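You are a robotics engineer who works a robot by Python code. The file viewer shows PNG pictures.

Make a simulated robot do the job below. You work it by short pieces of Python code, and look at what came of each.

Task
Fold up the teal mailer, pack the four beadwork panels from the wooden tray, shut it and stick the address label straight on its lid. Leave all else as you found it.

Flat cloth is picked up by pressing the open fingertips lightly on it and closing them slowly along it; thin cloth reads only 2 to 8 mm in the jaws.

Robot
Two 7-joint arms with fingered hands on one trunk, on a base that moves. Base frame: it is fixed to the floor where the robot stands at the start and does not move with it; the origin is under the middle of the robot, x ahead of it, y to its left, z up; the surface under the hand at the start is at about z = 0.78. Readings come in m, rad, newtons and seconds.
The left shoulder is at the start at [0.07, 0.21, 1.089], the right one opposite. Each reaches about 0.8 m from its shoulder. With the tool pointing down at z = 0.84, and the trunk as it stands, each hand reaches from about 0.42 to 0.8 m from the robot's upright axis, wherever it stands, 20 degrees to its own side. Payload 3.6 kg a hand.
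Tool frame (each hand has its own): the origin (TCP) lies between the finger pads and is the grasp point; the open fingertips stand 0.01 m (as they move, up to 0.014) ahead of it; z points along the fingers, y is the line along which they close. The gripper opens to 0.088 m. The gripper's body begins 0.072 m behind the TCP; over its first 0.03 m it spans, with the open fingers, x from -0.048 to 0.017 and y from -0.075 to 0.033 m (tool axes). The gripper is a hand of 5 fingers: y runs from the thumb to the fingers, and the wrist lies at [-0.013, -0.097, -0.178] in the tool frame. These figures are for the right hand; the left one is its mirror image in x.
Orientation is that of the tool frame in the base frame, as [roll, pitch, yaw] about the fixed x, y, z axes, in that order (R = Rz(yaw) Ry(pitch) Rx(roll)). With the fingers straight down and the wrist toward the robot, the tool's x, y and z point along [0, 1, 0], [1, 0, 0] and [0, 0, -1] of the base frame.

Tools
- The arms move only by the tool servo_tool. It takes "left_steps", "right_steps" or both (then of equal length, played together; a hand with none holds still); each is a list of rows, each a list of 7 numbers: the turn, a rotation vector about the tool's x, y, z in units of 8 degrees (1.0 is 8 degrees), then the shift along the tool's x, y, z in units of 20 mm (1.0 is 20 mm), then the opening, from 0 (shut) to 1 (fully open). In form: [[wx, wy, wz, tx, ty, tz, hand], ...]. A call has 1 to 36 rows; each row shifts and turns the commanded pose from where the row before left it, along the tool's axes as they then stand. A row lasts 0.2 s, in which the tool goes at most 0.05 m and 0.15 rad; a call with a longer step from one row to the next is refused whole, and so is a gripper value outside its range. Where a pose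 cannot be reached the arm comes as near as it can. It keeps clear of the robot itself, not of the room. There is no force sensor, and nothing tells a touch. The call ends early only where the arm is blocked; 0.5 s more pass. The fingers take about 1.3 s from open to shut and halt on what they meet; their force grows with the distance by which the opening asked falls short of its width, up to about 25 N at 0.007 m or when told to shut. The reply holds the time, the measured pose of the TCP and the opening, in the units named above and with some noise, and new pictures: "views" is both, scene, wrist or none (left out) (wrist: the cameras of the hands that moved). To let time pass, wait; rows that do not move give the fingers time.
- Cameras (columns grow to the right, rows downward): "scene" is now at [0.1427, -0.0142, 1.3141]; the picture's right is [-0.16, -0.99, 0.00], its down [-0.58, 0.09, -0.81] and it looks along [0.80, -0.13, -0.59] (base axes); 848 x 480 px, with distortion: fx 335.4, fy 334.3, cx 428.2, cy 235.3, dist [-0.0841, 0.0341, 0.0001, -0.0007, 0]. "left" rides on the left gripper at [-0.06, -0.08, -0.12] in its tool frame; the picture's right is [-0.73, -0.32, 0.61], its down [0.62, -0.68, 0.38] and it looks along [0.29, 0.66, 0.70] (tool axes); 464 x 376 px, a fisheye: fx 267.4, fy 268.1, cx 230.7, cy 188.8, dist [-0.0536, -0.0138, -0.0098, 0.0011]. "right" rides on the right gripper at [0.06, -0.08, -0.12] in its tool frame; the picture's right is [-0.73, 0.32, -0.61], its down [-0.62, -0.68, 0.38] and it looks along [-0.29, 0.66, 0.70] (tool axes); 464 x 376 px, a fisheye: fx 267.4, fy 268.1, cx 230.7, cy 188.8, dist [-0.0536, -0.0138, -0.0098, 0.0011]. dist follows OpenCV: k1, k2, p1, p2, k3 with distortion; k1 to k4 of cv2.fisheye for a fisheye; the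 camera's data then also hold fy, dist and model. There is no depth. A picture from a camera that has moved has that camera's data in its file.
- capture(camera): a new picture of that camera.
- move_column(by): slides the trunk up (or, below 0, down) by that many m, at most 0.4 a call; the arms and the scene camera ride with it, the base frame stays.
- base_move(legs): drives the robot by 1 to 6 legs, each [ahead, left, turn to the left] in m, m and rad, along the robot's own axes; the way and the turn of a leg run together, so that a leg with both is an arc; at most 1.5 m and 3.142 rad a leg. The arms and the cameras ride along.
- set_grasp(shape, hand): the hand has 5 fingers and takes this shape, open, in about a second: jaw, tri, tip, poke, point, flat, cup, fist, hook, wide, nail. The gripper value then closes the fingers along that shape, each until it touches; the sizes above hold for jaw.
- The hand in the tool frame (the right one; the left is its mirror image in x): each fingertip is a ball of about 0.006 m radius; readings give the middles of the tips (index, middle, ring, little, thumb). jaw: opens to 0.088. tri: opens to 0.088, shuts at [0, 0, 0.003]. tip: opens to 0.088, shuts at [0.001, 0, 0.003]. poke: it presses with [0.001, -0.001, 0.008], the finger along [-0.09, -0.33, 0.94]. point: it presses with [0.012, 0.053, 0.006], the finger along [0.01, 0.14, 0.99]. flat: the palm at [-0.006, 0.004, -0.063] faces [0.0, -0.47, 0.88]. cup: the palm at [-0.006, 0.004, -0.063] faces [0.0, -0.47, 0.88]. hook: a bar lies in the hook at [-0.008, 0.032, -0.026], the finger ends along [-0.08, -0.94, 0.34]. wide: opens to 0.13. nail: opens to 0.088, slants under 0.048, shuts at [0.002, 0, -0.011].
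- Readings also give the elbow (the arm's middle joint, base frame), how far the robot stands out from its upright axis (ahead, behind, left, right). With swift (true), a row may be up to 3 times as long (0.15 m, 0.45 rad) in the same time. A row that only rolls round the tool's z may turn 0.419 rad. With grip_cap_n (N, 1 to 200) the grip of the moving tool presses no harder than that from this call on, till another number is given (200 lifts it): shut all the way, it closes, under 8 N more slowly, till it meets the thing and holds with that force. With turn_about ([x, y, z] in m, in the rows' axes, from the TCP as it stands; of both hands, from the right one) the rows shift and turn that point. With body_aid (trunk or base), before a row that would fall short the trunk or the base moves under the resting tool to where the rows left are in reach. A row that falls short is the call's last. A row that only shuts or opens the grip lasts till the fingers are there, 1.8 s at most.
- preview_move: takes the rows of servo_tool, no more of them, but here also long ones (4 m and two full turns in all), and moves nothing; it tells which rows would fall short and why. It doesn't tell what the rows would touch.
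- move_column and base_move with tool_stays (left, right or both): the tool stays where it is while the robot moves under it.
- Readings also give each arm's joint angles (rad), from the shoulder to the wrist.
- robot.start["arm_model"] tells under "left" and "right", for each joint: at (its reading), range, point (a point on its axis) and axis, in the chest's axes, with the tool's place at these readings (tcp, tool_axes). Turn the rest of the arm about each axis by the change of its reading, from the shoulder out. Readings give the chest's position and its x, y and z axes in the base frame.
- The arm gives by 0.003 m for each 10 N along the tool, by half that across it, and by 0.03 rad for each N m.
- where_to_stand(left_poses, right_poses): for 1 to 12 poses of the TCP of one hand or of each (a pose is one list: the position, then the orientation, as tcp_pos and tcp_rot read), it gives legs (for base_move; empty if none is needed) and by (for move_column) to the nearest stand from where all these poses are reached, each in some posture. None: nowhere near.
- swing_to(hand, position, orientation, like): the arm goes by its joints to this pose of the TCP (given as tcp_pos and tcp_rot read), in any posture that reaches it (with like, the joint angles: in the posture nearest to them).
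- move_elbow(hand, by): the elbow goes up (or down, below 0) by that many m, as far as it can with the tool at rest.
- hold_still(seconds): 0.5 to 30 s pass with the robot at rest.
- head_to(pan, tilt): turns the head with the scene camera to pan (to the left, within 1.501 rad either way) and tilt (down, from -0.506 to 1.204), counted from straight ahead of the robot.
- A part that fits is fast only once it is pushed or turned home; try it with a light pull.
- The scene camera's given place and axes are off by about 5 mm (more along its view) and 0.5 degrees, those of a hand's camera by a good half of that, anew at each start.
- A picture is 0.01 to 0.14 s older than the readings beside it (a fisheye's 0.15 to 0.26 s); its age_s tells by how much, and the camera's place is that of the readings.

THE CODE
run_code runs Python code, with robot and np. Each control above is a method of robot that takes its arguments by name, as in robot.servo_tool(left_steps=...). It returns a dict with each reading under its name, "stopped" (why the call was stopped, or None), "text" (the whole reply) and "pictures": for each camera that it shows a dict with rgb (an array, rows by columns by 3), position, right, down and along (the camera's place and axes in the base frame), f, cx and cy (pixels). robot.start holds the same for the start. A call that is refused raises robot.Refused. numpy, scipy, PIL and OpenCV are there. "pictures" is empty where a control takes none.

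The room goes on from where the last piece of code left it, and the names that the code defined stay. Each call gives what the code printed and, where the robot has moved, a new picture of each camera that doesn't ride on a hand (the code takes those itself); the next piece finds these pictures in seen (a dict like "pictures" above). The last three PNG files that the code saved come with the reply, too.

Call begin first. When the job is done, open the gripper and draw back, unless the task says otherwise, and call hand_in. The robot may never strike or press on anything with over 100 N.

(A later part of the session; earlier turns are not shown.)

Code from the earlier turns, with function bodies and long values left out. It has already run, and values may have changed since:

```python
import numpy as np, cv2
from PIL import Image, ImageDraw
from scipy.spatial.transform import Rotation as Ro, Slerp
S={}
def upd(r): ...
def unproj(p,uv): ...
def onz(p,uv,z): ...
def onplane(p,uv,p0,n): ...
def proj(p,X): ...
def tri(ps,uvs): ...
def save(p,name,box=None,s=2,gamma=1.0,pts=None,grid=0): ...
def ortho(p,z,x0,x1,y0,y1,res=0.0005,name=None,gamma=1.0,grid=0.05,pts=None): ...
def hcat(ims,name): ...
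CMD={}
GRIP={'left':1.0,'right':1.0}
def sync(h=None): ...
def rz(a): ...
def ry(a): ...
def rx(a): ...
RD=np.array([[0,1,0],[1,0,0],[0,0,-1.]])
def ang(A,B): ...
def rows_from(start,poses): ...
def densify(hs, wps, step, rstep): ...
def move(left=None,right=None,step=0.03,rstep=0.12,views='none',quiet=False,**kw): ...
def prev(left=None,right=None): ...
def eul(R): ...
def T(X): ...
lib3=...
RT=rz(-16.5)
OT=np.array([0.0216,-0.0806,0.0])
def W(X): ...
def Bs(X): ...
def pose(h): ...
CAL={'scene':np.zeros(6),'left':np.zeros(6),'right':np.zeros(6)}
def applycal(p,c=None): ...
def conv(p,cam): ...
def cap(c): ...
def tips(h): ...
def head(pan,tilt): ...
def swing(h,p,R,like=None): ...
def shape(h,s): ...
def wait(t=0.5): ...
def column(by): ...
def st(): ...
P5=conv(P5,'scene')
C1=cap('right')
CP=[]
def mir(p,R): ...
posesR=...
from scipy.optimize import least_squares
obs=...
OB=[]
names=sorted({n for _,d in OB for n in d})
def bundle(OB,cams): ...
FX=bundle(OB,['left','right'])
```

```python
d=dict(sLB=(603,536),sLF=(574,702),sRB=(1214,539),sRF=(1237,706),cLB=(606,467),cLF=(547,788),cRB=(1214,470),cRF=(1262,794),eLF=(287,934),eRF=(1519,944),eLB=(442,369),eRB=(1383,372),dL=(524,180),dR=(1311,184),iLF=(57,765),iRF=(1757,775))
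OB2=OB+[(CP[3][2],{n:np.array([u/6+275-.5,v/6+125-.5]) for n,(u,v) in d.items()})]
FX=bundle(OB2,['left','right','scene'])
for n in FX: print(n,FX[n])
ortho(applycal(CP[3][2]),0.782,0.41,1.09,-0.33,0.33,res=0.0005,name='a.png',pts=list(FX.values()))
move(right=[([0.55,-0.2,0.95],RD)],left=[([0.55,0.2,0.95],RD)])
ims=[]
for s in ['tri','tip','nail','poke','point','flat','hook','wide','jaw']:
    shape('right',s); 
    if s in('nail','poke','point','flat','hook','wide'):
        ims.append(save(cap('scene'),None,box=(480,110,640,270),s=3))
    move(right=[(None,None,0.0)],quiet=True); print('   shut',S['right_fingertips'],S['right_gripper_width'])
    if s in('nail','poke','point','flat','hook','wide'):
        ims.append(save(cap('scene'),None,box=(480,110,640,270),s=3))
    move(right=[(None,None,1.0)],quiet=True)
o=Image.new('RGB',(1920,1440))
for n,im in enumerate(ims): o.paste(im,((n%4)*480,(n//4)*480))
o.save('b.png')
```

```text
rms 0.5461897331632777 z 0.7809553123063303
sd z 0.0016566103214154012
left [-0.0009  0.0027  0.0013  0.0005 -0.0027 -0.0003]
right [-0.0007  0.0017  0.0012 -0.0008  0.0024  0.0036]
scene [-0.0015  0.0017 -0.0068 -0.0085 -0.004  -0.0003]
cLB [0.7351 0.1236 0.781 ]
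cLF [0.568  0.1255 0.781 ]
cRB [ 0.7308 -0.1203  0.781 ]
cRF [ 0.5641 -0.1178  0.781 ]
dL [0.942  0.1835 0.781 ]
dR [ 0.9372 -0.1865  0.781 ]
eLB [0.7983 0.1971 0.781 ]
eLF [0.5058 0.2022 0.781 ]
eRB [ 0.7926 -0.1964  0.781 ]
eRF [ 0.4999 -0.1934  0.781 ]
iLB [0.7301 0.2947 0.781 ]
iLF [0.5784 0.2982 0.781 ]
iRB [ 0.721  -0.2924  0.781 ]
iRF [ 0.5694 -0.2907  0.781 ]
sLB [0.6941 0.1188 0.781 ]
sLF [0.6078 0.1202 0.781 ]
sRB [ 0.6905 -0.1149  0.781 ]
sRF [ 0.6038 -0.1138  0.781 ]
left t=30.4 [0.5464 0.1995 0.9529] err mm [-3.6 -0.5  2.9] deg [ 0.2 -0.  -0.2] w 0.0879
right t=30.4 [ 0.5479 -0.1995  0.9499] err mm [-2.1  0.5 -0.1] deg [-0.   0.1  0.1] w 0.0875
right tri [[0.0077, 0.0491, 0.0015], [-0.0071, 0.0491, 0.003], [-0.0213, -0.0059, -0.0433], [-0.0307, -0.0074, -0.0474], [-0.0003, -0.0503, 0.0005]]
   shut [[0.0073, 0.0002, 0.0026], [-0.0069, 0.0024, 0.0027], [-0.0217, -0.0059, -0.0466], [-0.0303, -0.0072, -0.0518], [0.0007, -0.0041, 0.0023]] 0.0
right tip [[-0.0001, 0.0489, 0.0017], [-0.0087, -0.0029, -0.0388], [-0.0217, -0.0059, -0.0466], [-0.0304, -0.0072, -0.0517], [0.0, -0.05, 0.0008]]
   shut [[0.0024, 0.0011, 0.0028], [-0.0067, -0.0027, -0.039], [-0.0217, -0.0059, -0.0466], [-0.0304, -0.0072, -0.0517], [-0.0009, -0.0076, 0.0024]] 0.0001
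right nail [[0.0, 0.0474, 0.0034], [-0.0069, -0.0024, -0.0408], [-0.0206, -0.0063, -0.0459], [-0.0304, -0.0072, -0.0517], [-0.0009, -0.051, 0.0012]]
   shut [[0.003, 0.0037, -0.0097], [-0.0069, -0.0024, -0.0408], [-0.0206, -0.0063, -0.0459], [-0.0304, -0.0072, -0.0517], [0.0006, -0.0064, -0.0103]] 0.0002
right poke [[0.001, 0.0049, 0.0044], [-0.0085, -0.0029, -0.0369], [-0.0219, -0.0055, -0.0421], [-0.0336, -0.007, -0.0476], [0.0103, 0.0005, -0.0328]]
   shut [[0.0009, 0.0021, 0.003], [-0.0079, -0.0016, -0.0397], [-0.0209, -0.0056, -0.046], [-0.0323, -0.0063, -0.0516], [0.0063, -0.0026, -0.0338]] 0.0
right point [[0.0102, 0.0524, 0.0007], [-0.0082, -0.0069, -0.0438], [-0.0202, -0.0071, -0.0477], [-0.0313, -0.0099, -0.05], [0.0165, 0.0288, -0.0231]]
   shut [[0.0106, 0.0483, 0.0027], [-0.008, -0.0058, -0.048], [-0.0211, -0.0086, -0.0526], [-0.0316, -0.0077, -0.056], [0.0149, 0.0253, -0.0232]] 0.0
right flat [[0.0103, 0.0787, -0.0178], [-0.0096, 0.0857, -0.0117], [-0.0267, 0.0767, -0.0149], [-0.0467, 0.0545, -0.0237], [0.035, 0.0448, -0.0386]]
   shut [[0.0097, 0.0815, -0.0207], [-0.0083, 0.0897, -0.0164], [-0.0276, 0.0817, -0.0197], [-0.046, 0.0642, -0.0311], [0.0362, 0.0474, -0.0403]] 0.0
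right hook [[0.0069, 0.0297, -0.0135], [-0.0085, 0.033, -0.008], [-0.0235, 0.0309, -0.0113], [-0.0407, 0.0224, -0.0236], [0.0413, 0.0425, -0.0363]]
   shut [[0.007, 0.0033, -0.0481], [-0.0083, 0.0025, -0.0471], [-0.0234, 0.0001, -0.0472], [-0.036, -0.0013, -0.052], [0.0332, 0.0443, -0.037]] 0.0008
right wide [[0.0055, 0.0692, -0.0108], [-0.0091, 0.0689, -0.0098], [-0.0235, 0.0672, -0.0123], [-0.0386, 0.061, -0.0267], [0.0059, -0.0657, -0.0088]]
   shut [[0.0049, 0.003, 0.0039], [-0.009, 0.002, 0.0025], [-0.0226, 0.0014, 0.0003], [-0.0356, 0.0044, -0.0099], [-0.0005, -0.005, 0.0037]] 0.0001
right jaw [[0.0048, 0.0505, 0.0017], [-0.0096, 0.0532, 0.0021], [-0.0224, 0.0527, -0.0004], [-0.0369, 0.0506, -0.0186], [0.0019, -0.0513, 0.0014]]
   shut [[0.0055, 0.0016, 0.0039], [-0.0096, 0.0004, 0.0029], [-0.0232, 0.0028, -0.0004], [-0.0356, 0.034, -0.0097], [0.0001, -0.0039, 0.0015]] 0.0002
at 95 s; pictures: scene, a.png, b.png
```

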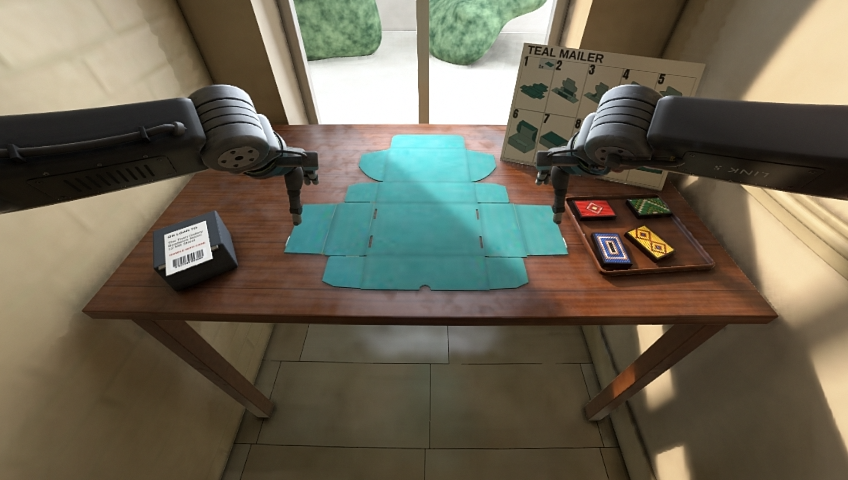

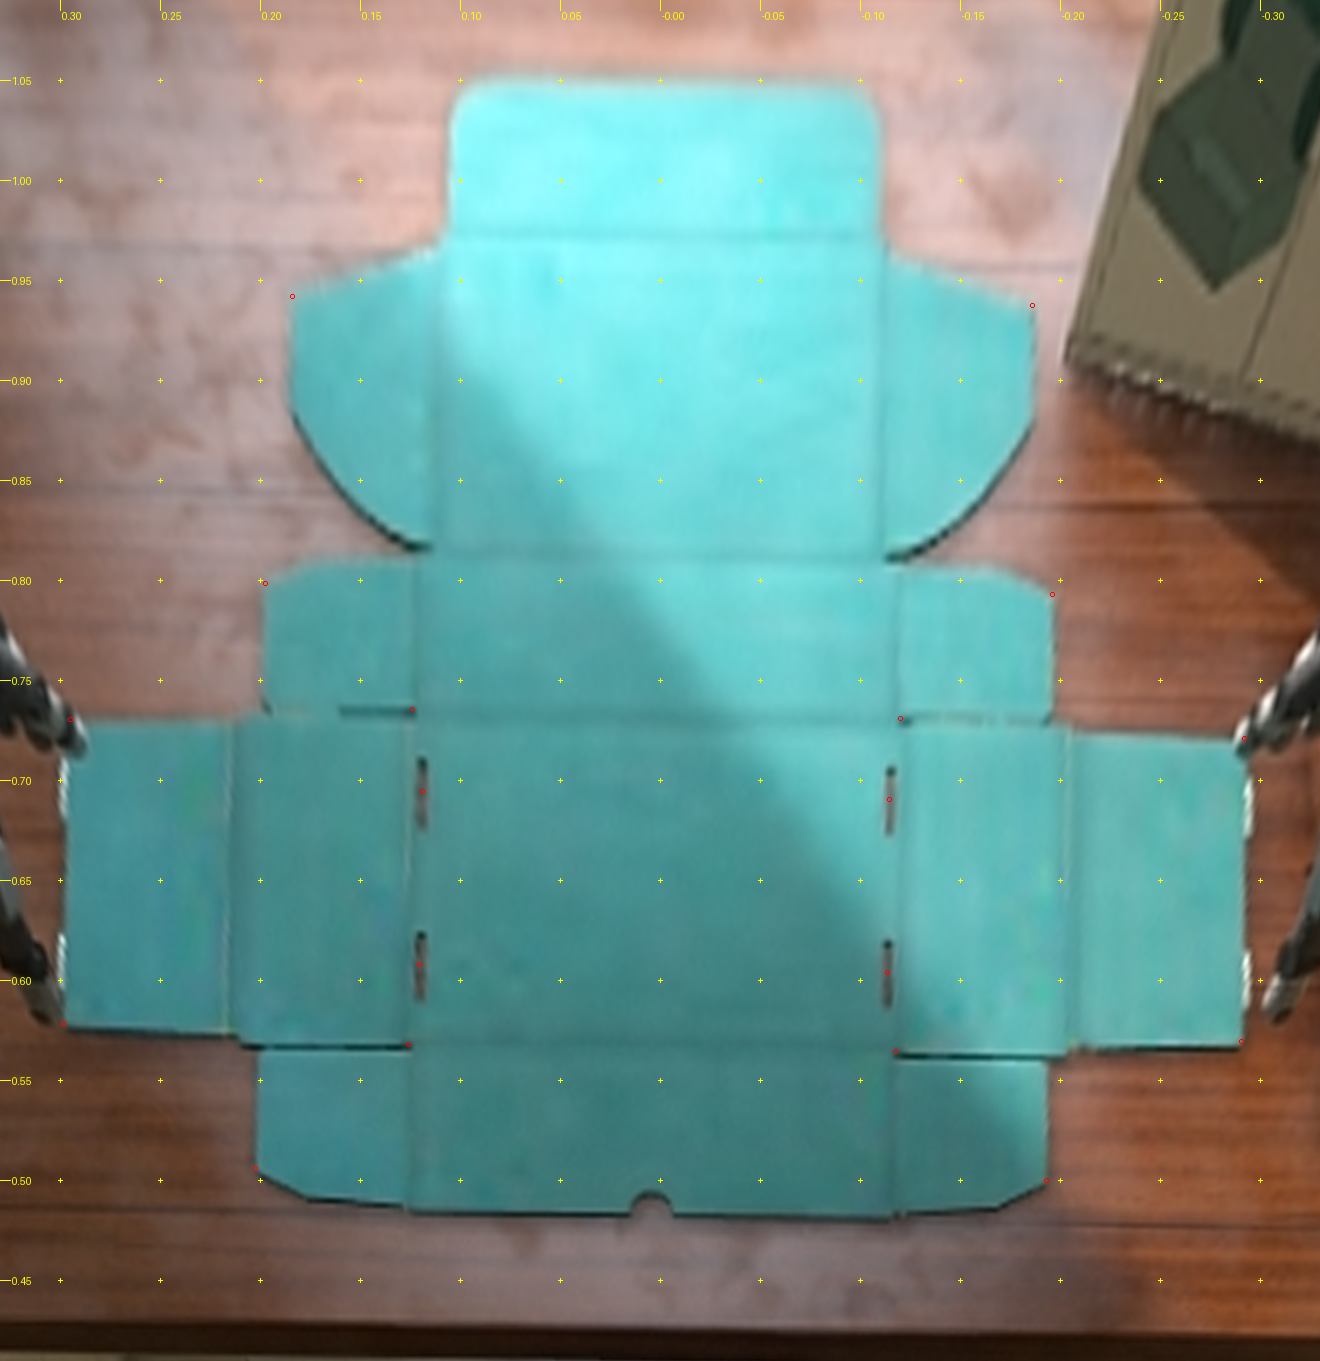

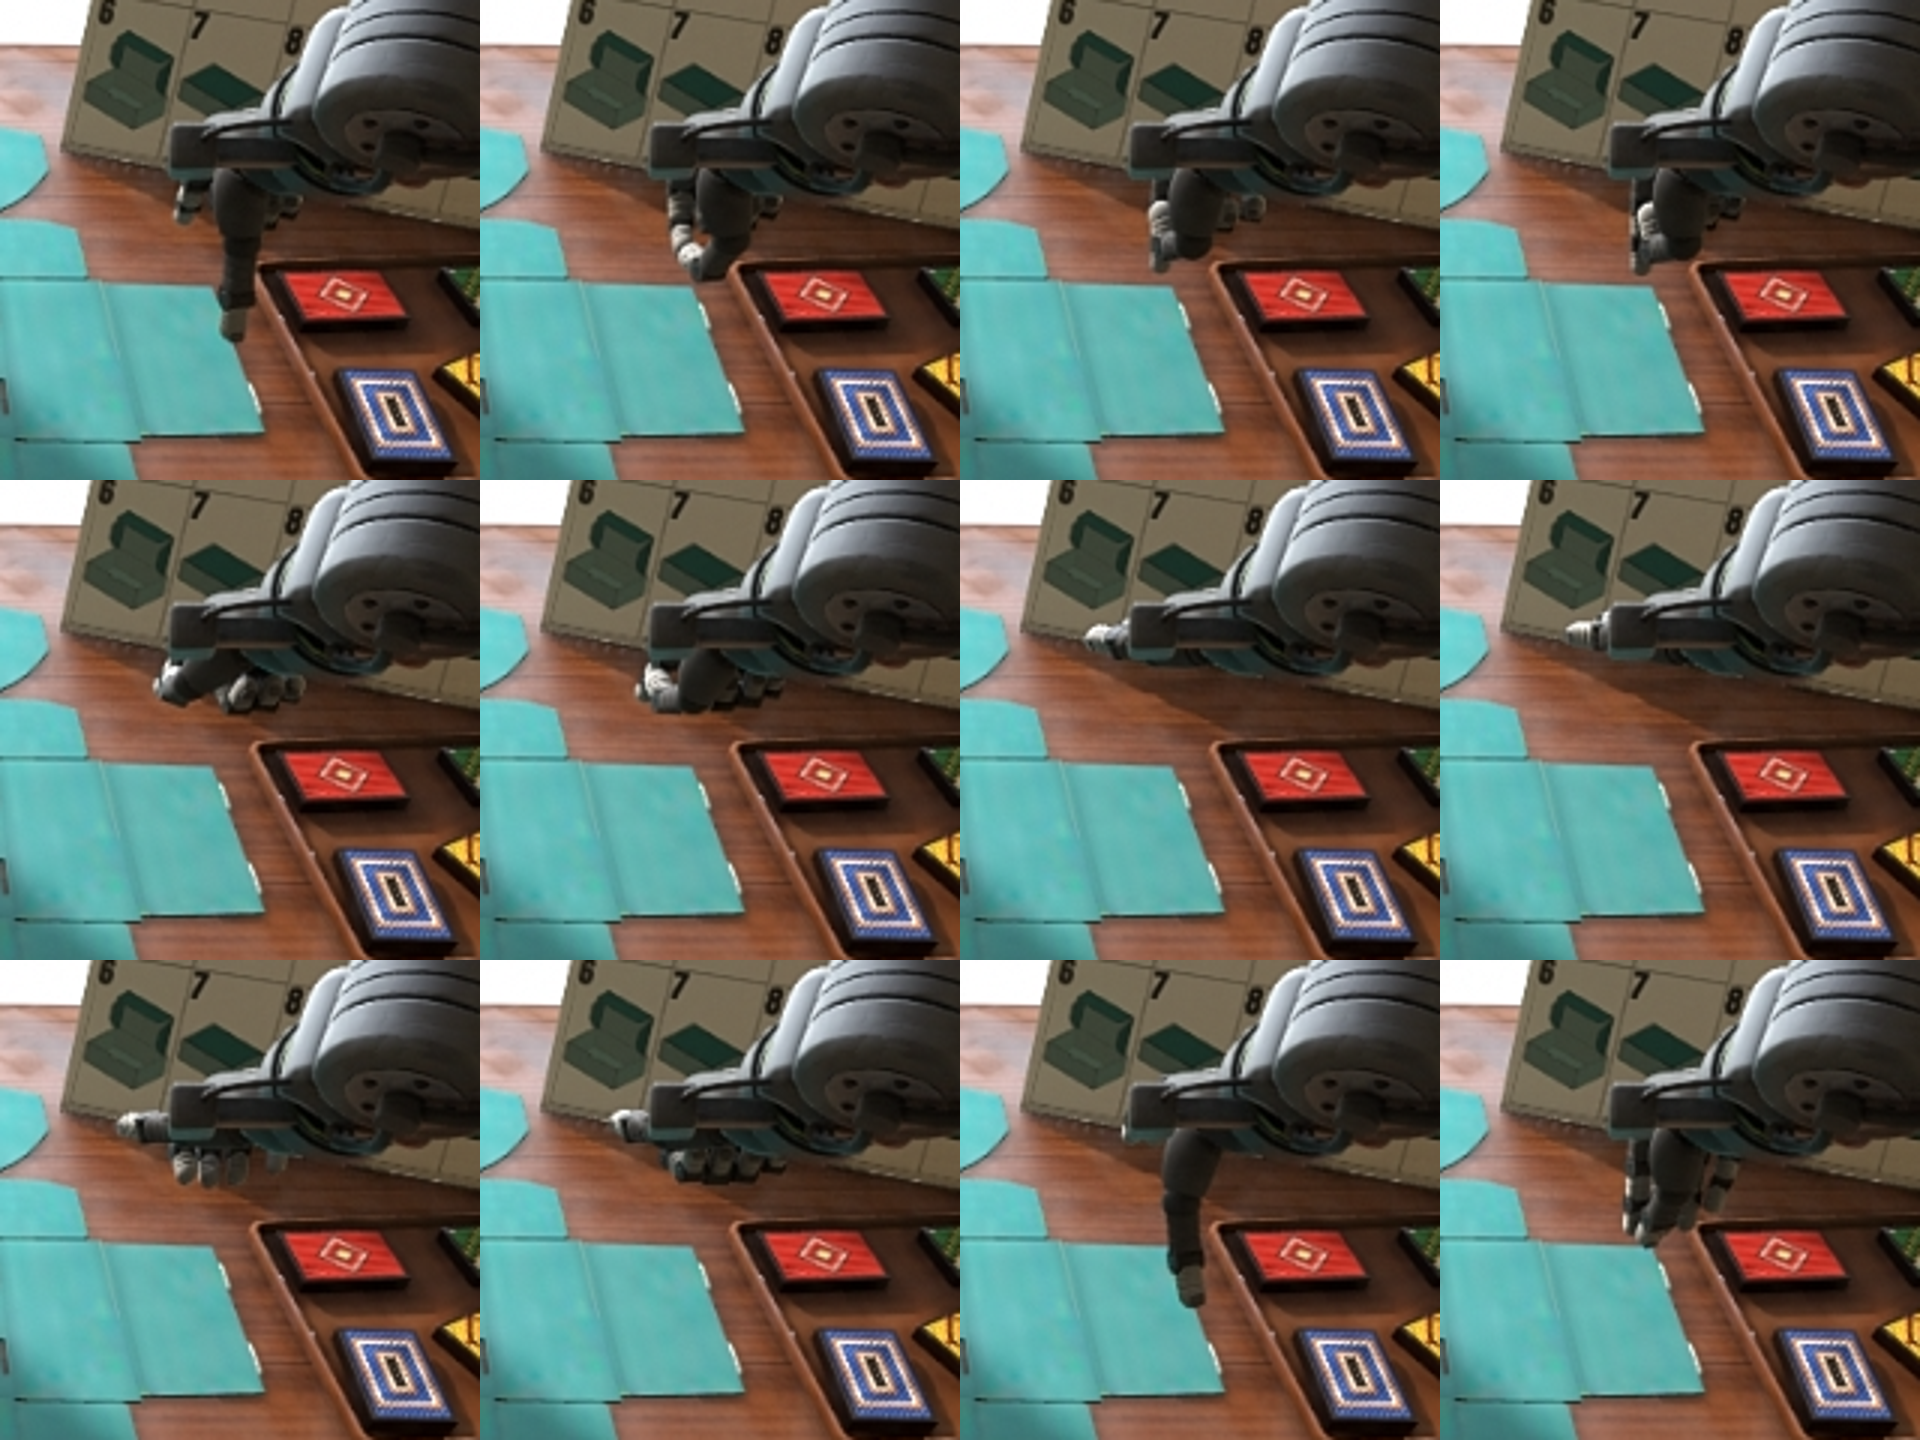

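```python
move(left=[([0.5,0.33,0.98],RD)],right=[(None,None,1.0)])
Rv=ry(30)@rx(30)@rz(90)@RD
prev(right=[([0.5,-0.15,1.0],rz(45)@RD),([0.45,0.0,1.05],Rv)])
```

```text
left t=96.3 [0.4996 0.3296 0.9813] err mm [-0.4 -0.4  1.3] deg [ 0.  0. -0.] w 0.0879
right t=96.3 [ 0.5486 -0.2002  0.9497] err mm [-1.4 -0.2 -0.3] deg [-0.1  0.1  0.2] w 0.0824
right hand would fall short: row 2 (row 2: joint 7 at its end (1 is at the shoulder); short by 0.137 m and 0.785 rad; another posture of the arm reaches the last pose; with body_aid the robot looks for a place from which the rows are in reach)
right fingertips at the last pose, as now bent (base frame): [[0.469, -0.169, 1.071], [0.482, -0.171, 1.065], [0.495, -0.176, 1.06], [0.509, -0.19, 1.065], [0.427, -0.246, 1.028]]
at 96 s; pictures: scene
```

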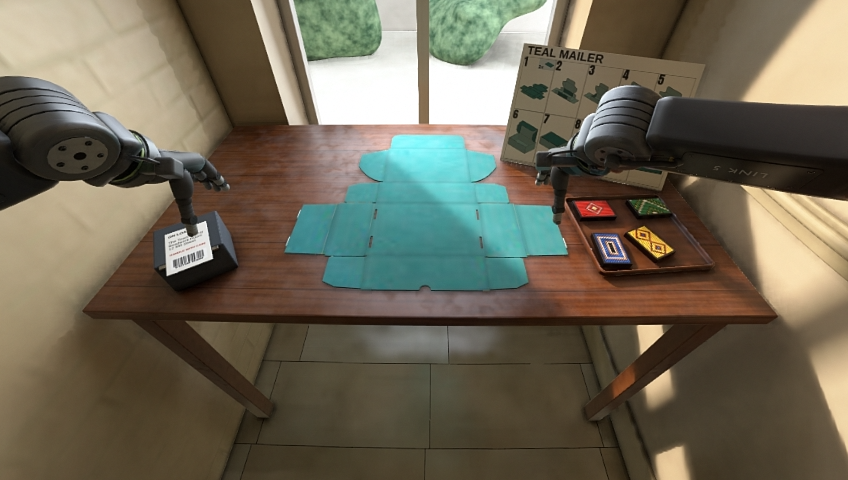

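```python
lib4 = r'''
from scipy.optimize import least_squares
AM=robot.start['arm_model']
def chest():
    return W(S['chest position']), RT.T@np.array(S['chest axes']).T
def fk(h,q,ch=None,full=False):
    m=AM[h]; R=np.eye(3); t=np.zeros(3); pts=[]; axs=[]
    for i in range(7):
        a=np.array(m['axis'][i]); a=a/np.linalg.norm(a); p=np.array(m['point'][i])
        pts.append(R@p+t); axs.append(R@a)
        Ri=Ro.from_rotvec(a*(q[i]-m['at'][i])).as_matrix(); t=t+R@(p-Ri@p); R=R@Ri
    c,C=chest() if ch is None else ch
    P=c+C@(R@np.array(m['tcp'])+t); Q=C@R@np.array(m['tool_axes']).T
    if full: return P,Q,np.array(pts)@C.T+c,np.array(axs)@C.T
    return P,Q
def ik(h,p,R,q0=None,ch=None,w=0.01):
    q0=np.array(S[h+'_joint angles'] if q0 is None else q0,float); rg=np.array(AM[h]['range'])
    def f(q):
        P,Q=fk(h,q,ch); return np.r_[(P-p)*10,Ro.from_matrix(Q@R.T).as_rotvec()*2,(q-q0)*w]
    s=least_squares(f,np.clip(q0,rg[:,0]+.011,rg[:,1]-.011),bounds=(rg[:,0]+.01,rg[:,1]-.01))
    return s.x,np.linalg.norm(s.fun[:6])
'''
open('lib4.py','w').write(lib4); exec(lib4)
for h in('left','right'):
    print(fk(h,S[h+'_joint angles'])[0],pose(h)[0],S[h+'_joint angles'])
q=np.array(S['right_joint angles']); q2=q.copy(); q2[4]+=np.pi;q2[5]*=-1;q2[6]+=np.pi
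print(ik('right',np.array([0.55,-0.2,0.95]),RD,q2))
for yaw in(-60,-30,0,30,60,90,120):
    print(yaw,'A',*ik('right',np.array([0.6,-0.1,0.82]),rz(yaw)@RD,q),'B',*ik('right',np.array([0.6,-0.1,0.82]),rz(yaw)@RD,q2))
    print('    L',*ik('left',np.array([0.6,0.1,0.82]),rz(-yaw)@RD))
print(ik('right',np.array([0.45,0,1.05]),Rv,q2))
```

```text
[0.4953 0.331  0.9811] [0.4996 0.3296 0.9813] [2.049, 1.358, -1.876, 2.032, 1.311, -1.171, 0.737]
[ 0.5457 -0.1997  0.9509] [ 0.5486 -0.2002  0.9497] [1.995, 0.887, -1.977, 1.937, -1.941, 1.094, -1.979]
(array([ 1.9892,  0.8801, -1.977 ,  1.9192,  1.202 , -1.086 ,  1.1561]), np.float64(1.8235698855924705e-06))
-60 A [ 1.7543  0.0952 -2.2171  1.2339 -1.7293  1.4037 -0.9332] 0.00012800226364334484 B [ 1.7542  0.0957 -2.2169  1.2342  1.4118 -1.4037  2.2082] 0.0001278987625467515
    L [ 1.7604  0.1241 -2.2203  1.2608  1.4049 -1.4037  2.2182] 0.00016659955774949996
-30 A [ 1.6636  0.3367 -2.0034  1.4885 -2.1166  1.2925 -1.2869] 6.918179155306607e-05 B [ 1.6636  0.337  -2.0035  1.4885  1.0249 -1.2922  1.8544] 6.915035277400047e-05
    L [ 1.5853  0.3953 -1.8855  1.5096  0.9436 -1.3654  1.8102] 0.00010459778998848713
0 A [ 1.6634  0.4911 -1.9955  1.5936 -2.186   0.9658 -1.7364] 4.070839337754697e-05 B [ 1.6634  0.4913 -1.9956  1.5934  0.9556 -0.9654  1.4048] 4.0682797861105276e-05
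    L [ 1.5712  0.5504 -1.8619  1.6113  0.9006 -1.0401  1.3414] 7.96052464530748e-05
30 A [ 1.6561  0.5755 -1.9929  1.5362 -1.8874  0.6319 -2.4821] 0.00011545768880130315 B [ 1.6559  0.5757 -1.9929  1.5361  1.2543 -0.6315  0.6591] 0.00011548179773954422
    L [ 1.5796  0.6288 -1.8757  1.5523  1.2088 -0.7006  0.6201] 6.416280457395535e-05
60 A [ 1.8242  0.5167 -2.2789  1.5705 -1.5715  0.3252 -2.992 ] 0.40128332311866854 B [ 1.4109  0.5932 -1.6092  1.3246  1.73   -0.8091 -0.4316] 0.0002825980898022326
    L [ 1.4154  0.6216 -1.6168  1.3413  1.7356 -0.8044 -0.4326] 0.0002365562331535529
90 A [ 1.7585  0.3087 -2.5556  1.0201 -2.8523 -0.8703 -1.9065] 0.4419256769902174 B [ 1.316   0.4288 -1.3752  0.9674  1.9221 -1.2184 -1.1796] 0.0003677275873480999
    L [ 1.3279  0.462  -1.4059  0.9903  1.9508 -1.2038 -1.1811] 0.00034674045677963663
120 A [ 1.5662  0.1596 -2.5556  0.5206 -2.8523 -1.4037 -2.1759] 0.6920287918401989 B [ 1.597   0.14   -2.2977  0.5577  2.8523 -1.4037 -1.9609] 0.0910004789570392
    L [ 1.603   0.1654 -2.3016  0.5756  2.8523 -1.4037 -1.964 ] 0.07837863513596857
(array([ 1.2814,  0.603 , -1.0081,  1.6246,  2.2629, -1.1341, -0.3411]), np.float64(0.0001795699111452734))
at 96 s; pictures: none, as the robot has not moved
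```

```python
move(right=[([0.52,-0.15,1.05],rz(30)@RD)])
q=np.array(S['right_joint angles']); print(q)
qq,e=ik('right',np.array([0.45,0,1.05]),Rv,q2)
swing('right',[0.45,0,1.05],Rv,like=qq); st()
def toolview(p,h,name=None,axis='x',off=0.0,res=0.0005,gamma=0.6):
    P,Q=pose(h)
    a=np.arange(-0.16,0.11,res); b=np.arange(-0.22,0.03,res)
    B,A=np.meshgrid(b,a,indexing='ij')
    L=np.stack([np.full(A.size,off),A.ravel(),B.ravel()],1)
    uv=proj(p,P+L@Q.T).astype(np.float32)
    im=cv2.remap(p['rgb'],uv[:,0].reshape(A.shape),uv[:,1].reshape(A.shape),cv2.INTER_CUBIC)
    im=Image.fromarray((255*(im/255.)**gamma).astype(np.uint8)); d=ImageDraw.Draw(im)
    for y in np.arange(-0.16,0.11,0.02):
        d.text(((y+0.16)/res-6,0),'%d'%round(y*100),fill=(255,255,0))
        for z in np.arange(-0.22,0.03,0.02):
            c,r=(y+0.16)/res,(z+0.22)/res; d.ellipse([c-1,r-1,c+1,r+1],fill=(255,255,0))
    for z in np.arange(-0.20,0.03,0.02): d.text((0,(z+0.22)/res-5),'%d'%round(z*100),fill=(255,255,0))
    for t in S[h+'_fingertips']:
        c,r=(t[1]+0.16)/res,(t[2]+0.22)/res; d.ellipse([c-12,r-12,c+12,r+12],outline=(255,0,0))
    return im
ims=[]
for s,gs in [('jaw',[1,0]),('nail',[0.5,0.2]),('point',[1]),('flat',[1]),('poke',[1]),('tip',[0.3]),('hook',[1])]:
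    shape('right',s)
    for g in gs:
        move(right=[(None,None,g)],quiet=True); ims.append(toolview(cap('scene'),'right'))
def grid(ims,nc,name):
    w=max(i.width for i in ims);h=max(i.height for i in ims)
    o=Image.new('RGB',(w*nc,h*((len(ims)+nc-1)//nc)))
    for n,im in enumerate(ims): o.paste(im,((n%nc)*w,(n//nc)*h))
    o.save(name)
grid(ims,3,'a.png')
```

```text
right t=97.9 [ 0.5189 -0.1491  1.051 ] err mm [-1.1  0.9  1. ] deg [-0.3 -0.1  0.3] w 0.0824
[ 2.119  0.876 -1.806  1.883 -1.491  1.072 -2.632]
None [0.4503 0.0006 1.0499] [1.361, 0.644, -1.117, 1.646, 2.349, -1.07, -0.377]
left [0.4998 0.3296 0.9816] q [2.098, 1.351, -1.916, 2.028, 1.325, -1.173, 0.735] elb [0.1532 0.5004 1.1249] w 0.0879
right [0.4503 0.0006 1.0499] q [1.361, 0.644, -1.117, 1.646, 2.349, -1.07, -0.377] elb [ 0.3201 -0.3791  1.0446] w 0.0824
right jaw [[0.0053, 0.0463, 0.0037], [-0.0087, 0.0505, 0.0037], [-0.0233, 0.0495, -0.0001], [-0.0369, 0.0479, -0.0155], [-0.0005, -0.0495, 0.0014]]
right nail [[0.0001, 0.0455, 0.0032], [-0.007, -0.0055, -0.0368], [-0.0213, -0.0074, -0.0443], [-0.0301, -0.008, -0.0496], [0.0006, -0.0479, 0.0021]]
right point [[0.0113, 0.0552, -0.0008], [-0.008, -0.0066, -0.0459], [-0.021, -0.0088, -0.0466], [-0.0313, -0.0089, -0.0516], [0.0164, 0.0278, -0.0234]]
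right flat [[0.0099, 0.078, -0.0171], [-0.0086, 0.0822, -0.0093], [-0.0265, 0.0735, -0.0118], [-0.0473, 0.0546, -0.0227], [0.034, 0.047, -0.039]]
right poke [[0.0007, 0.0056, 0.004], [-0.0076, -0.0032, -0.0355], [-0.0215, -0.0051, -0.0423], [-0.0328, -0.0071, -0.045], [0.0094, 0.0034, -0.033]]
right tip [[0.0004, 0.0454, 0.0027], [-0.0069, -0.0028, -0.0403], [-0.0209, -0.0062, -0.0468], [-0.0301, -0.0073, -0.053], [-0.0005, -0.0458, 0.002]]
right hook [[0.0069, 0.0285, -0.0114], [-0.0087, 0.0339, -0.0058], [-0.0245, 0.0289, -0.0111], [-0.0397, 0.021, -0.0243], [0.0413, 0.0414, -0.0349]]
at 123 s; pictures: scene, a.png
```

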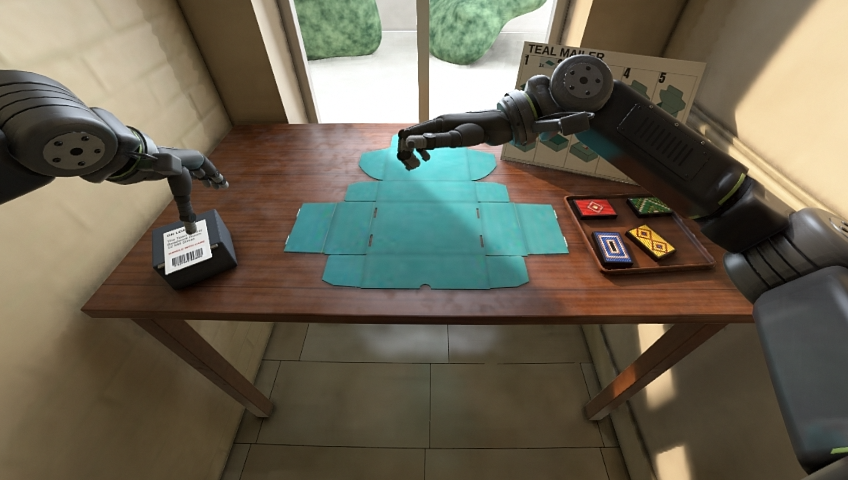

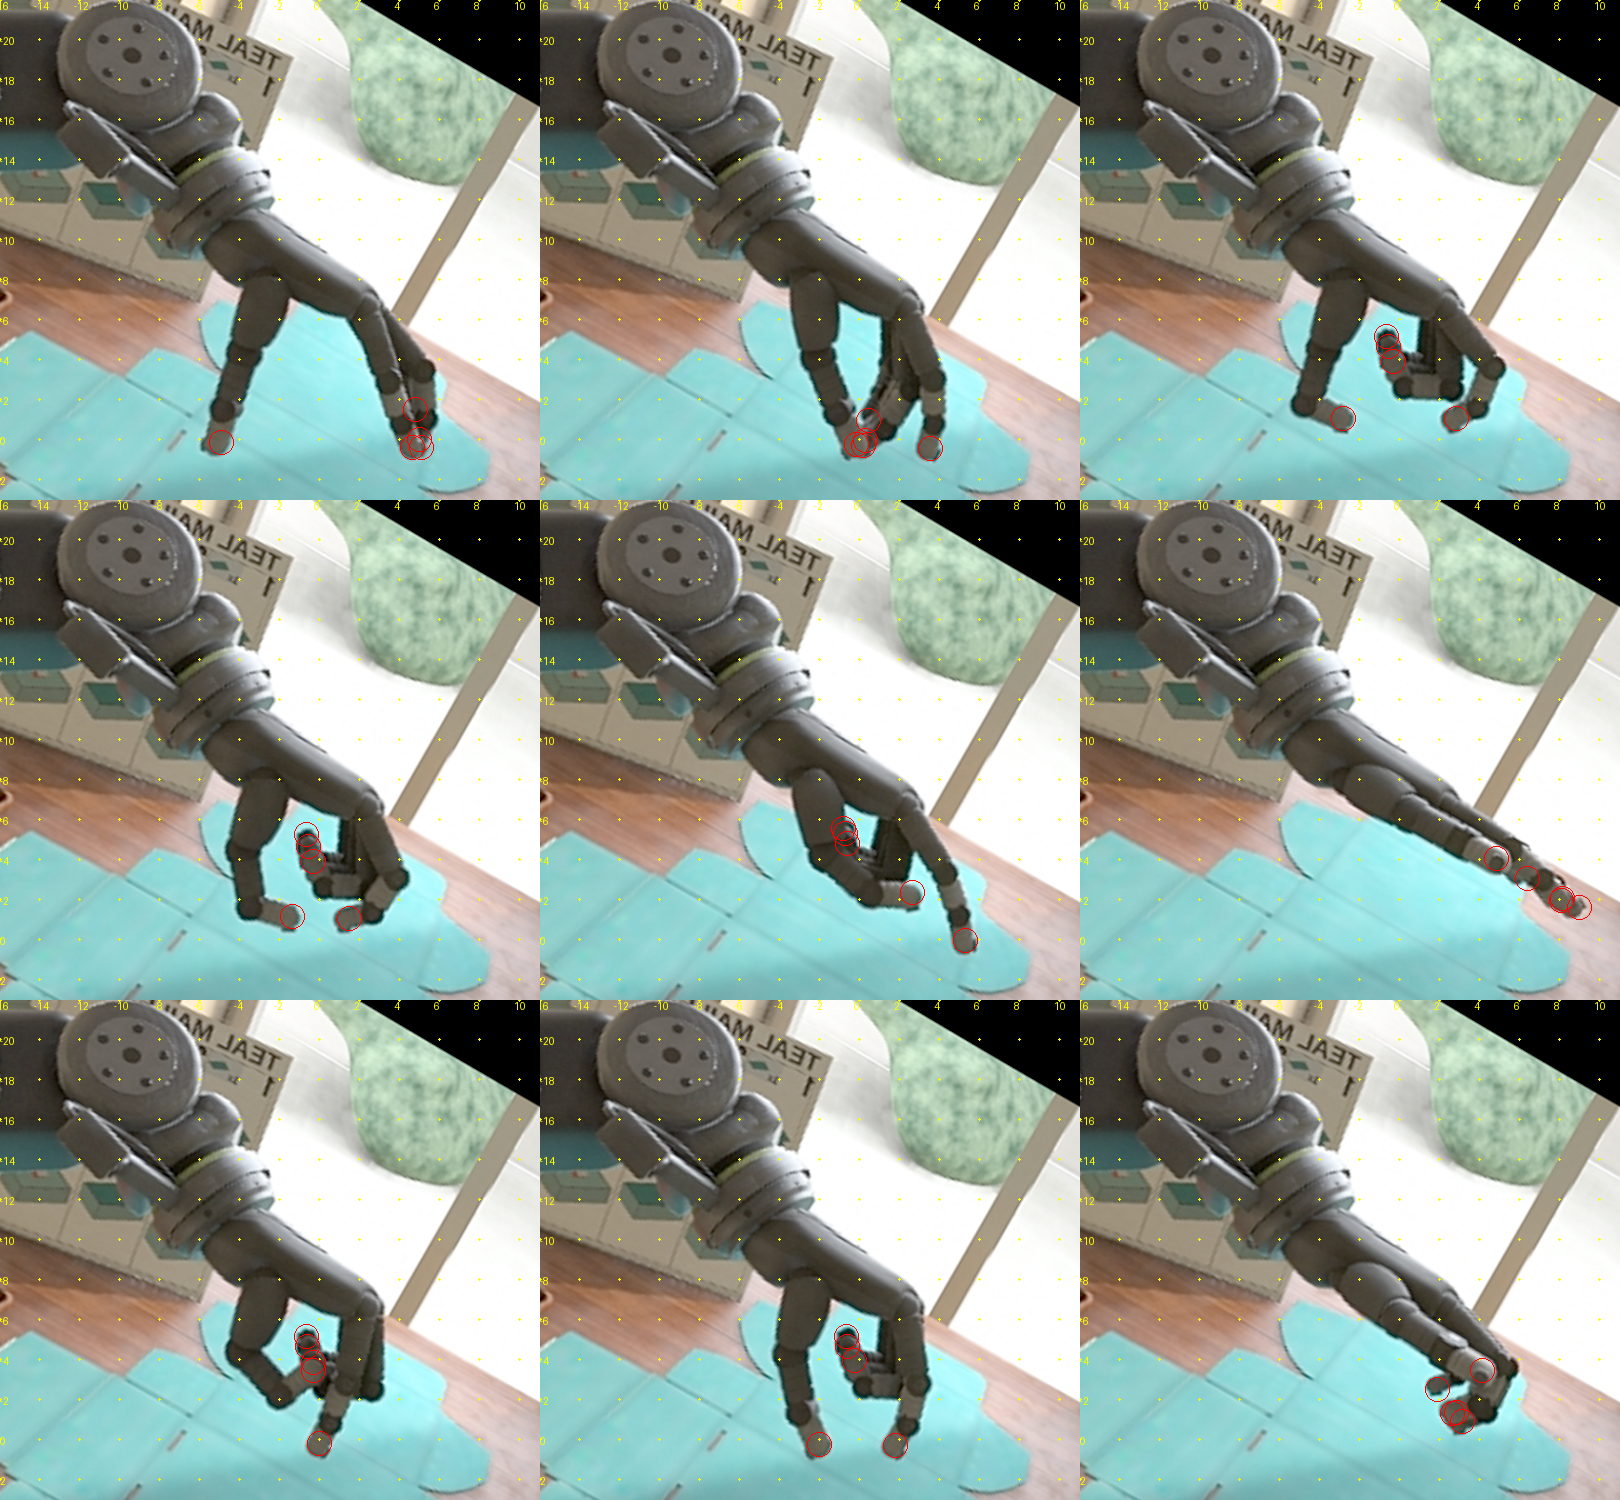

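```python
move(right=[([0.48,-0.15,0.98],rz(30)@RD)])
shape('right','nail'); move(right=[(None,None,0.5)])
move(left=[([0.6,0.15,0.92],rz(-50)@RD,0.4),([0.675,0.06,0.81],None)])
print(tips('left'))
def probe(h,z0,z1,dz=0.001):
    p,R=CMD[h]
    for z in np.arange(z0,z1-1e-6,-dz):
        move(**{h:[([p[0],p[1],z],)]},quiet=True)
        P,Q=pose(h); print('%.4f meas %.4f err %.1f'%(z,P[2],(P[2]-z)*1000),'tips z',tips(h)[:,2], np.round(np.degrees(Ro.from_matrix(Q@R.T).as_rotvec()),1))
probe('left',0.796,0.786)
```

```text
right t=126.3 [ 0.4816 -0.1503  0.9806] err mm [ 1.6 -0.3  0.6] deg [0.1 0.1 0.1] w 0.04
right nail [[0.0003, 0.0472, 0.002], [-0.0084, -0.0006, -0.0354], [-0.0207, -0.0048, -0.0417], [-0.0315, -0.0055, -0.048], [0.0058, -0.0464, 0.0032]]
right t=128.9 [ 0.4817 -0.15    0.9802] err mm [1.7 0.  0.2] deg [0.1 0.1 0.1] w 0.0441
left t=132.3 [0.6746 0.0614 0.8126] err mm [-0.4  1.4  2.6] deg [ 0.3  0.3 -0.1] w 0.0359
[[0.6861 0.0393 0.8098]
 [0.697  0.0482 0.8094]
 [0.7072 0.0583 0.8118]
 [0.7193 0.0648 0.8225]
 [0.6591 0.0798 0.8106]]
0.7960 meas 0.7989 err 2.9 tips z [0.7962 0.7958 0.7982 0.8089 0.7968] [ 0.2  0.1 -0.1]
0.7950 meas 0.7973 err 2.3 tips z [0.7946 0.7942 0.7966 0.8073 0.7952] [ 0.2  0.1 -0.1]
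0.7940 meas 0.7961 err 2.1 tips z [0.7934 0.793  0.7954 0.8061 0.794 ] [ 0.2  0.1 -0.1]
0.7930 meas 0.7949 err 1.9 tips z [0.7922 0.7918 0.7942 0.8049 0.7928] [ 0.2  0.1 -0.1]
0.7920 meas 0.7940 err 2.0 tips z [0.7913 0.7909 0.7933 0.804  0.7919] [ 0.2  0.1 -0.1]
0.7910 meas 0.7935 err 2.5 tips z [0.7908 0.7904 0.7928 0.8035 0.7914] [ 0.2  0.1 -0.1]
0.7900 meas 0.7931 err 3.1 tips z [0.7904 0.79   0.7924 0.8031 0.791 ] [ 0.2  0.1 -0.1]
0.7890 meas 0.7930 err 4.0 tips z [0.7893 0.7898 0.7923 0.803  0.7909] [ 0.1  0.1 -0.1]
0.7880 meas 0.7930 err 5.0 tips z [0.7895 0.7898 0.7925 0.8032 0.7907] [-0.2 -0.1 -0.1]
0.7870 meas 0.7932 err 6.2 tips z [0.7896 0.7905 0.7926 0.8033 0.7904] [-0. -0.  0.]
0.7860 meas 0.7926 err 6.6 tips z [0.789  0.7898 0.792  0.8027 0.7908] [-0.1 -0.1  0. ]
at 139 s; pictures: scene
```

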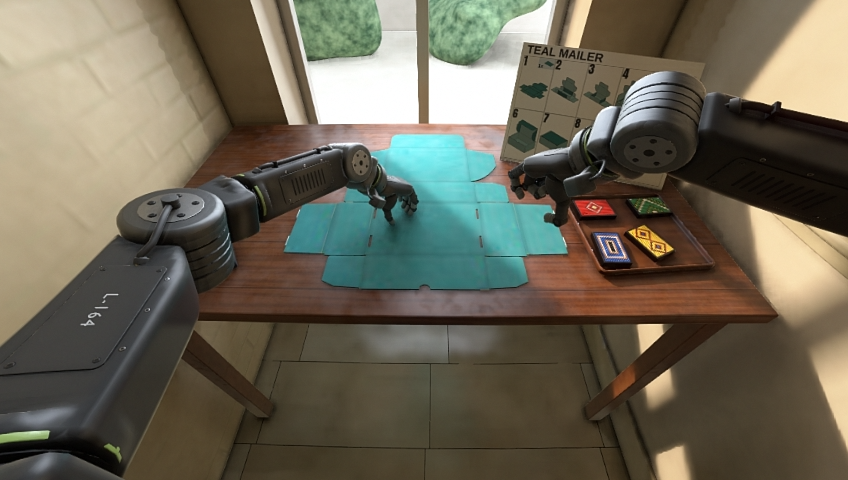

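```python
def at(h,i,pos,R,off=None):
    t=np.array(S[h+'_fingertips'][i]) if off is None else np.array(off)
    return np.array(pos,float)-R@t
move(left=[([0.675,0.06,0.787],)]); st()
Rs=rz(15)@ry(-8)@RD
move(right=[(at('right',4,[0.468,-0.06,0.85],Rs),Rs),(at('right',4,[0.468,-0.06,0.797],Rs),Rs)])
print(tips('right'))
z=CMD['right'][0][2]
probe('right',z-0.005,z-0.013)
hcat([save(cap('right'),None,s=2),save(cap('scene'),None,box=(380,200,560,330),s=5)],'a.png')
```

```text
left t=139.8 [0.6743 0.0587 0.7931] err mm [-0.7 -1.3  6.1] deg [-0.2 -0.1 -0. ] w 0.0354
left [0.6743 0.0587 0.7931] q [1.442, 0.302, -1.761, 0.859, 1.911, -0.709, -0.464] elb [0.3657 0.2686 1.0436] w 0.0354
right [ 0.4803 -0.1506  0.9802] q [1.709, 1.002, -1.487, 2.119, 1.361, -1.169, 0.649] elb [ 0.2487 -0.458   1.1173] w 0.0441
right t=142.5 [ 0.4972 -0.0537  0.7895] err mm [-0.3 -0.3 -0.5] deg [-0.1  0.1 -0.1] w 0.0441
[[ 0.5228 -0.046   0.8046]
 [ 0.4902 -0.0636  0.8289]
 [ 0.4906 -0.0768  0.8347]
 [ 0.492  -0.0877  0.8402]
 [ 0.4677 -0.0602  0.7965]]
0.7850 meas 0.7851 err 0.1 tips z [0.8002 0.8245 0.8302 0.8358 0.7921] [ 0.   0.2 -0.1]
0.7840 meas 0.7847 err 0.7 tips z [0.7998 0.8241 0.8298 0.8354 0.7917] [ 0.   0.1 -0.1]
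0.7830 meas 0.7821 err -0.9 tips z [0.7972 0.8215 0.8273 0.8328 0.7891] [-0.1  0.1 -0.1]
0.7820 meas 0.7821 err 0.1 tips z [0.7972 0.8215 0.8272 0.8328 0.7891] [ 0.   0.1 -0.1]
0.7810 meas 0.7808 err -0.2 tips z [0.7959 0.8202 0.8259 0.8315 0.7878] [ 0.   0.1 -0.1]
0.7800 meas 0.7798 err -0.2 tips z [0.7949 0.8192 0.825  0.8305 0.7868] [-0.1  0.1 -0.1]
0.7790 meas 0.7792 err 0.2 tips z [0.7943 0.8186 0.8244 0.8299 0.7877] [-0.1  0.1 -0.1]
0.7780 meas 0.7792 err 1.2 tips z [0.7943 0.8186 0.8244 0.8299 0.7877] [-0.1  0.2 -0.1]
0.7770 meas 0.7792 err 2.2 tips z [0.7943 0.8186 0.8243 0.8299 0.7866] [ 0.   0.2 -0.1]
at 149 s; pictures: scene, a.png
```

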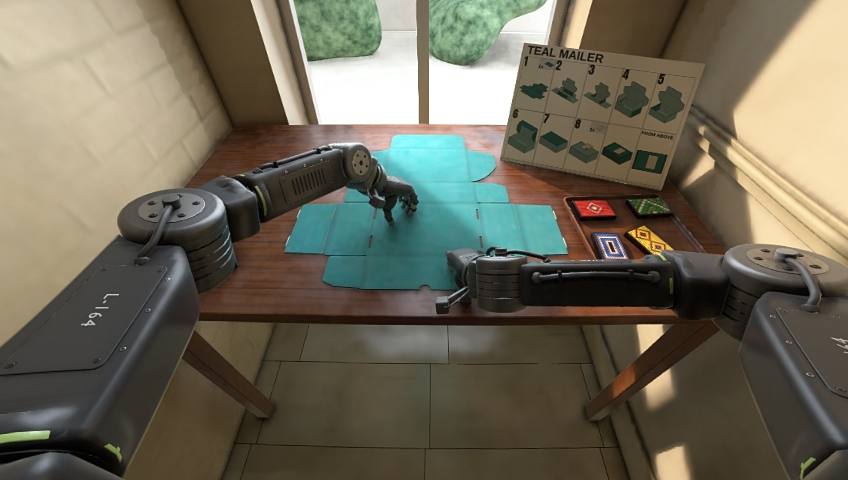

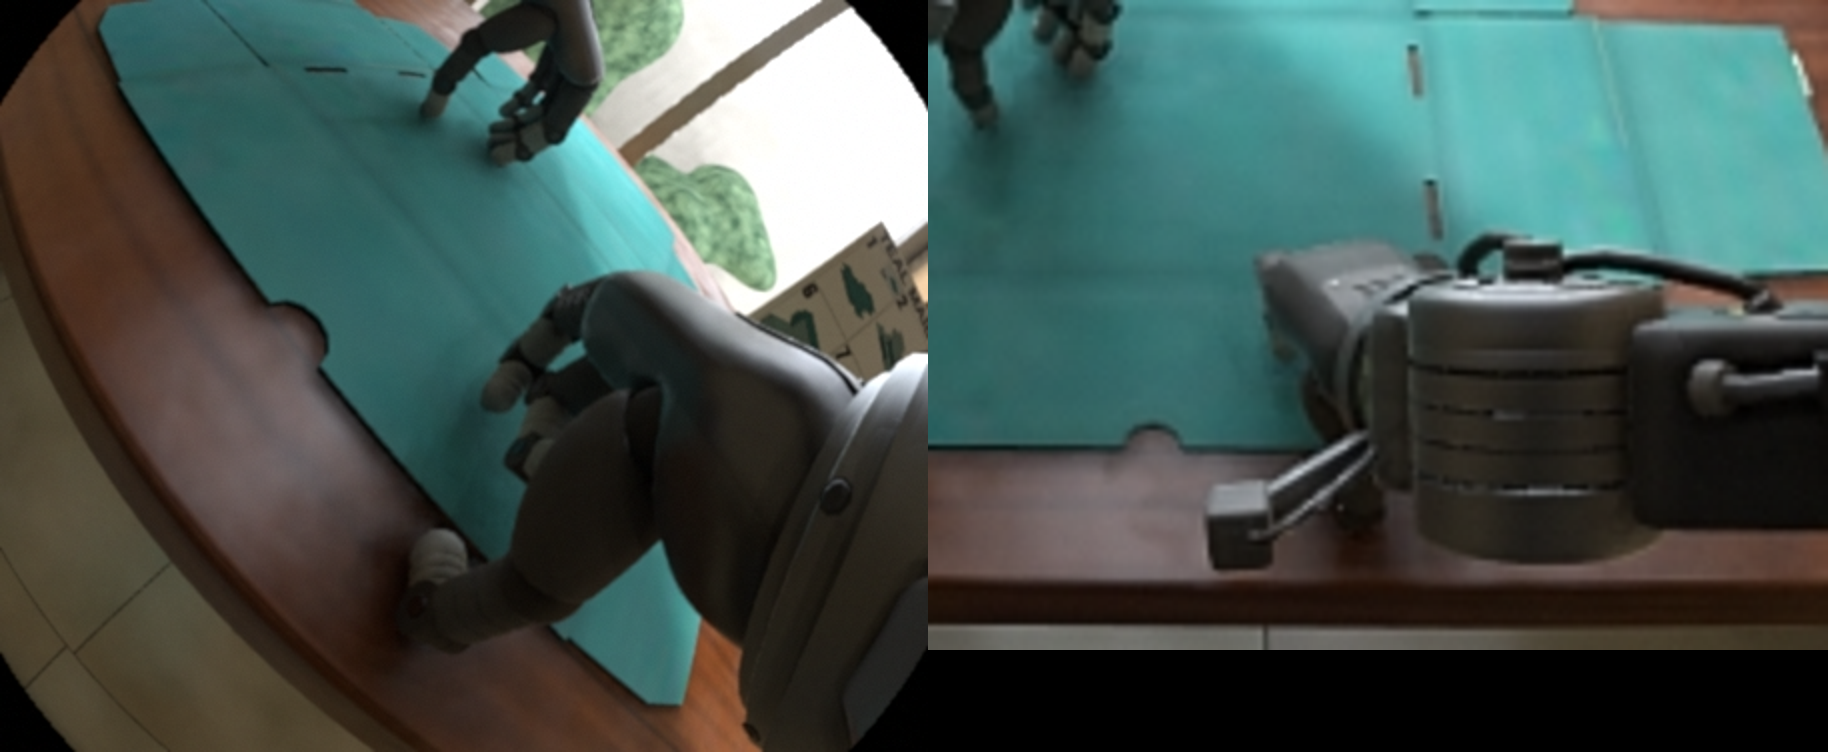

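```python
p=CMD['right'][0].copy(); p[2]=0.778
ims=[]
for dx in (0.006,0.010,0.014,0.019):
    move(right=[(p+[dx,0,0],)],step=0.002); print(tips('right')[4])
    ims.append(save(cap('right'),None,box=(100,130,340,350),s=3,gamma=0.6))
grid(ims,2,'a.png')
```

```text
right t=150.1 [ 0.5031 -0.0529  0.7794] err mm [-0.4  0.5  1.4] deg [-0.   0.1 -0.1] w 0.0444
[ 0.4744 -0.0616  0.7864]
right t=151.1 [ 0.5078 -0.053   0.7783] err mm [0.2 0.5 0.3] deg [ 0.1  0.1 -0. ] w 0.044
[ 0.4783 -0.0601  0.7849]
right t=152.1 [ 0.5098 -0.0532  0.7797] err mm [-1.8  0.2  1.7] deg [ 0.1  0.3 -0. ] w 0.0448
[ 0.4797 -0.0607  0.7875]
right t=153.3 [ 0.5145 -0.0529  0.7791] err mm [-2.1  0.6  1.1] deg [-0.1  0.2 -0. ] w 0.0437
[ 0.4862 -0.0614  0.7878]
at 153 s; pictures: scene, a.png
```

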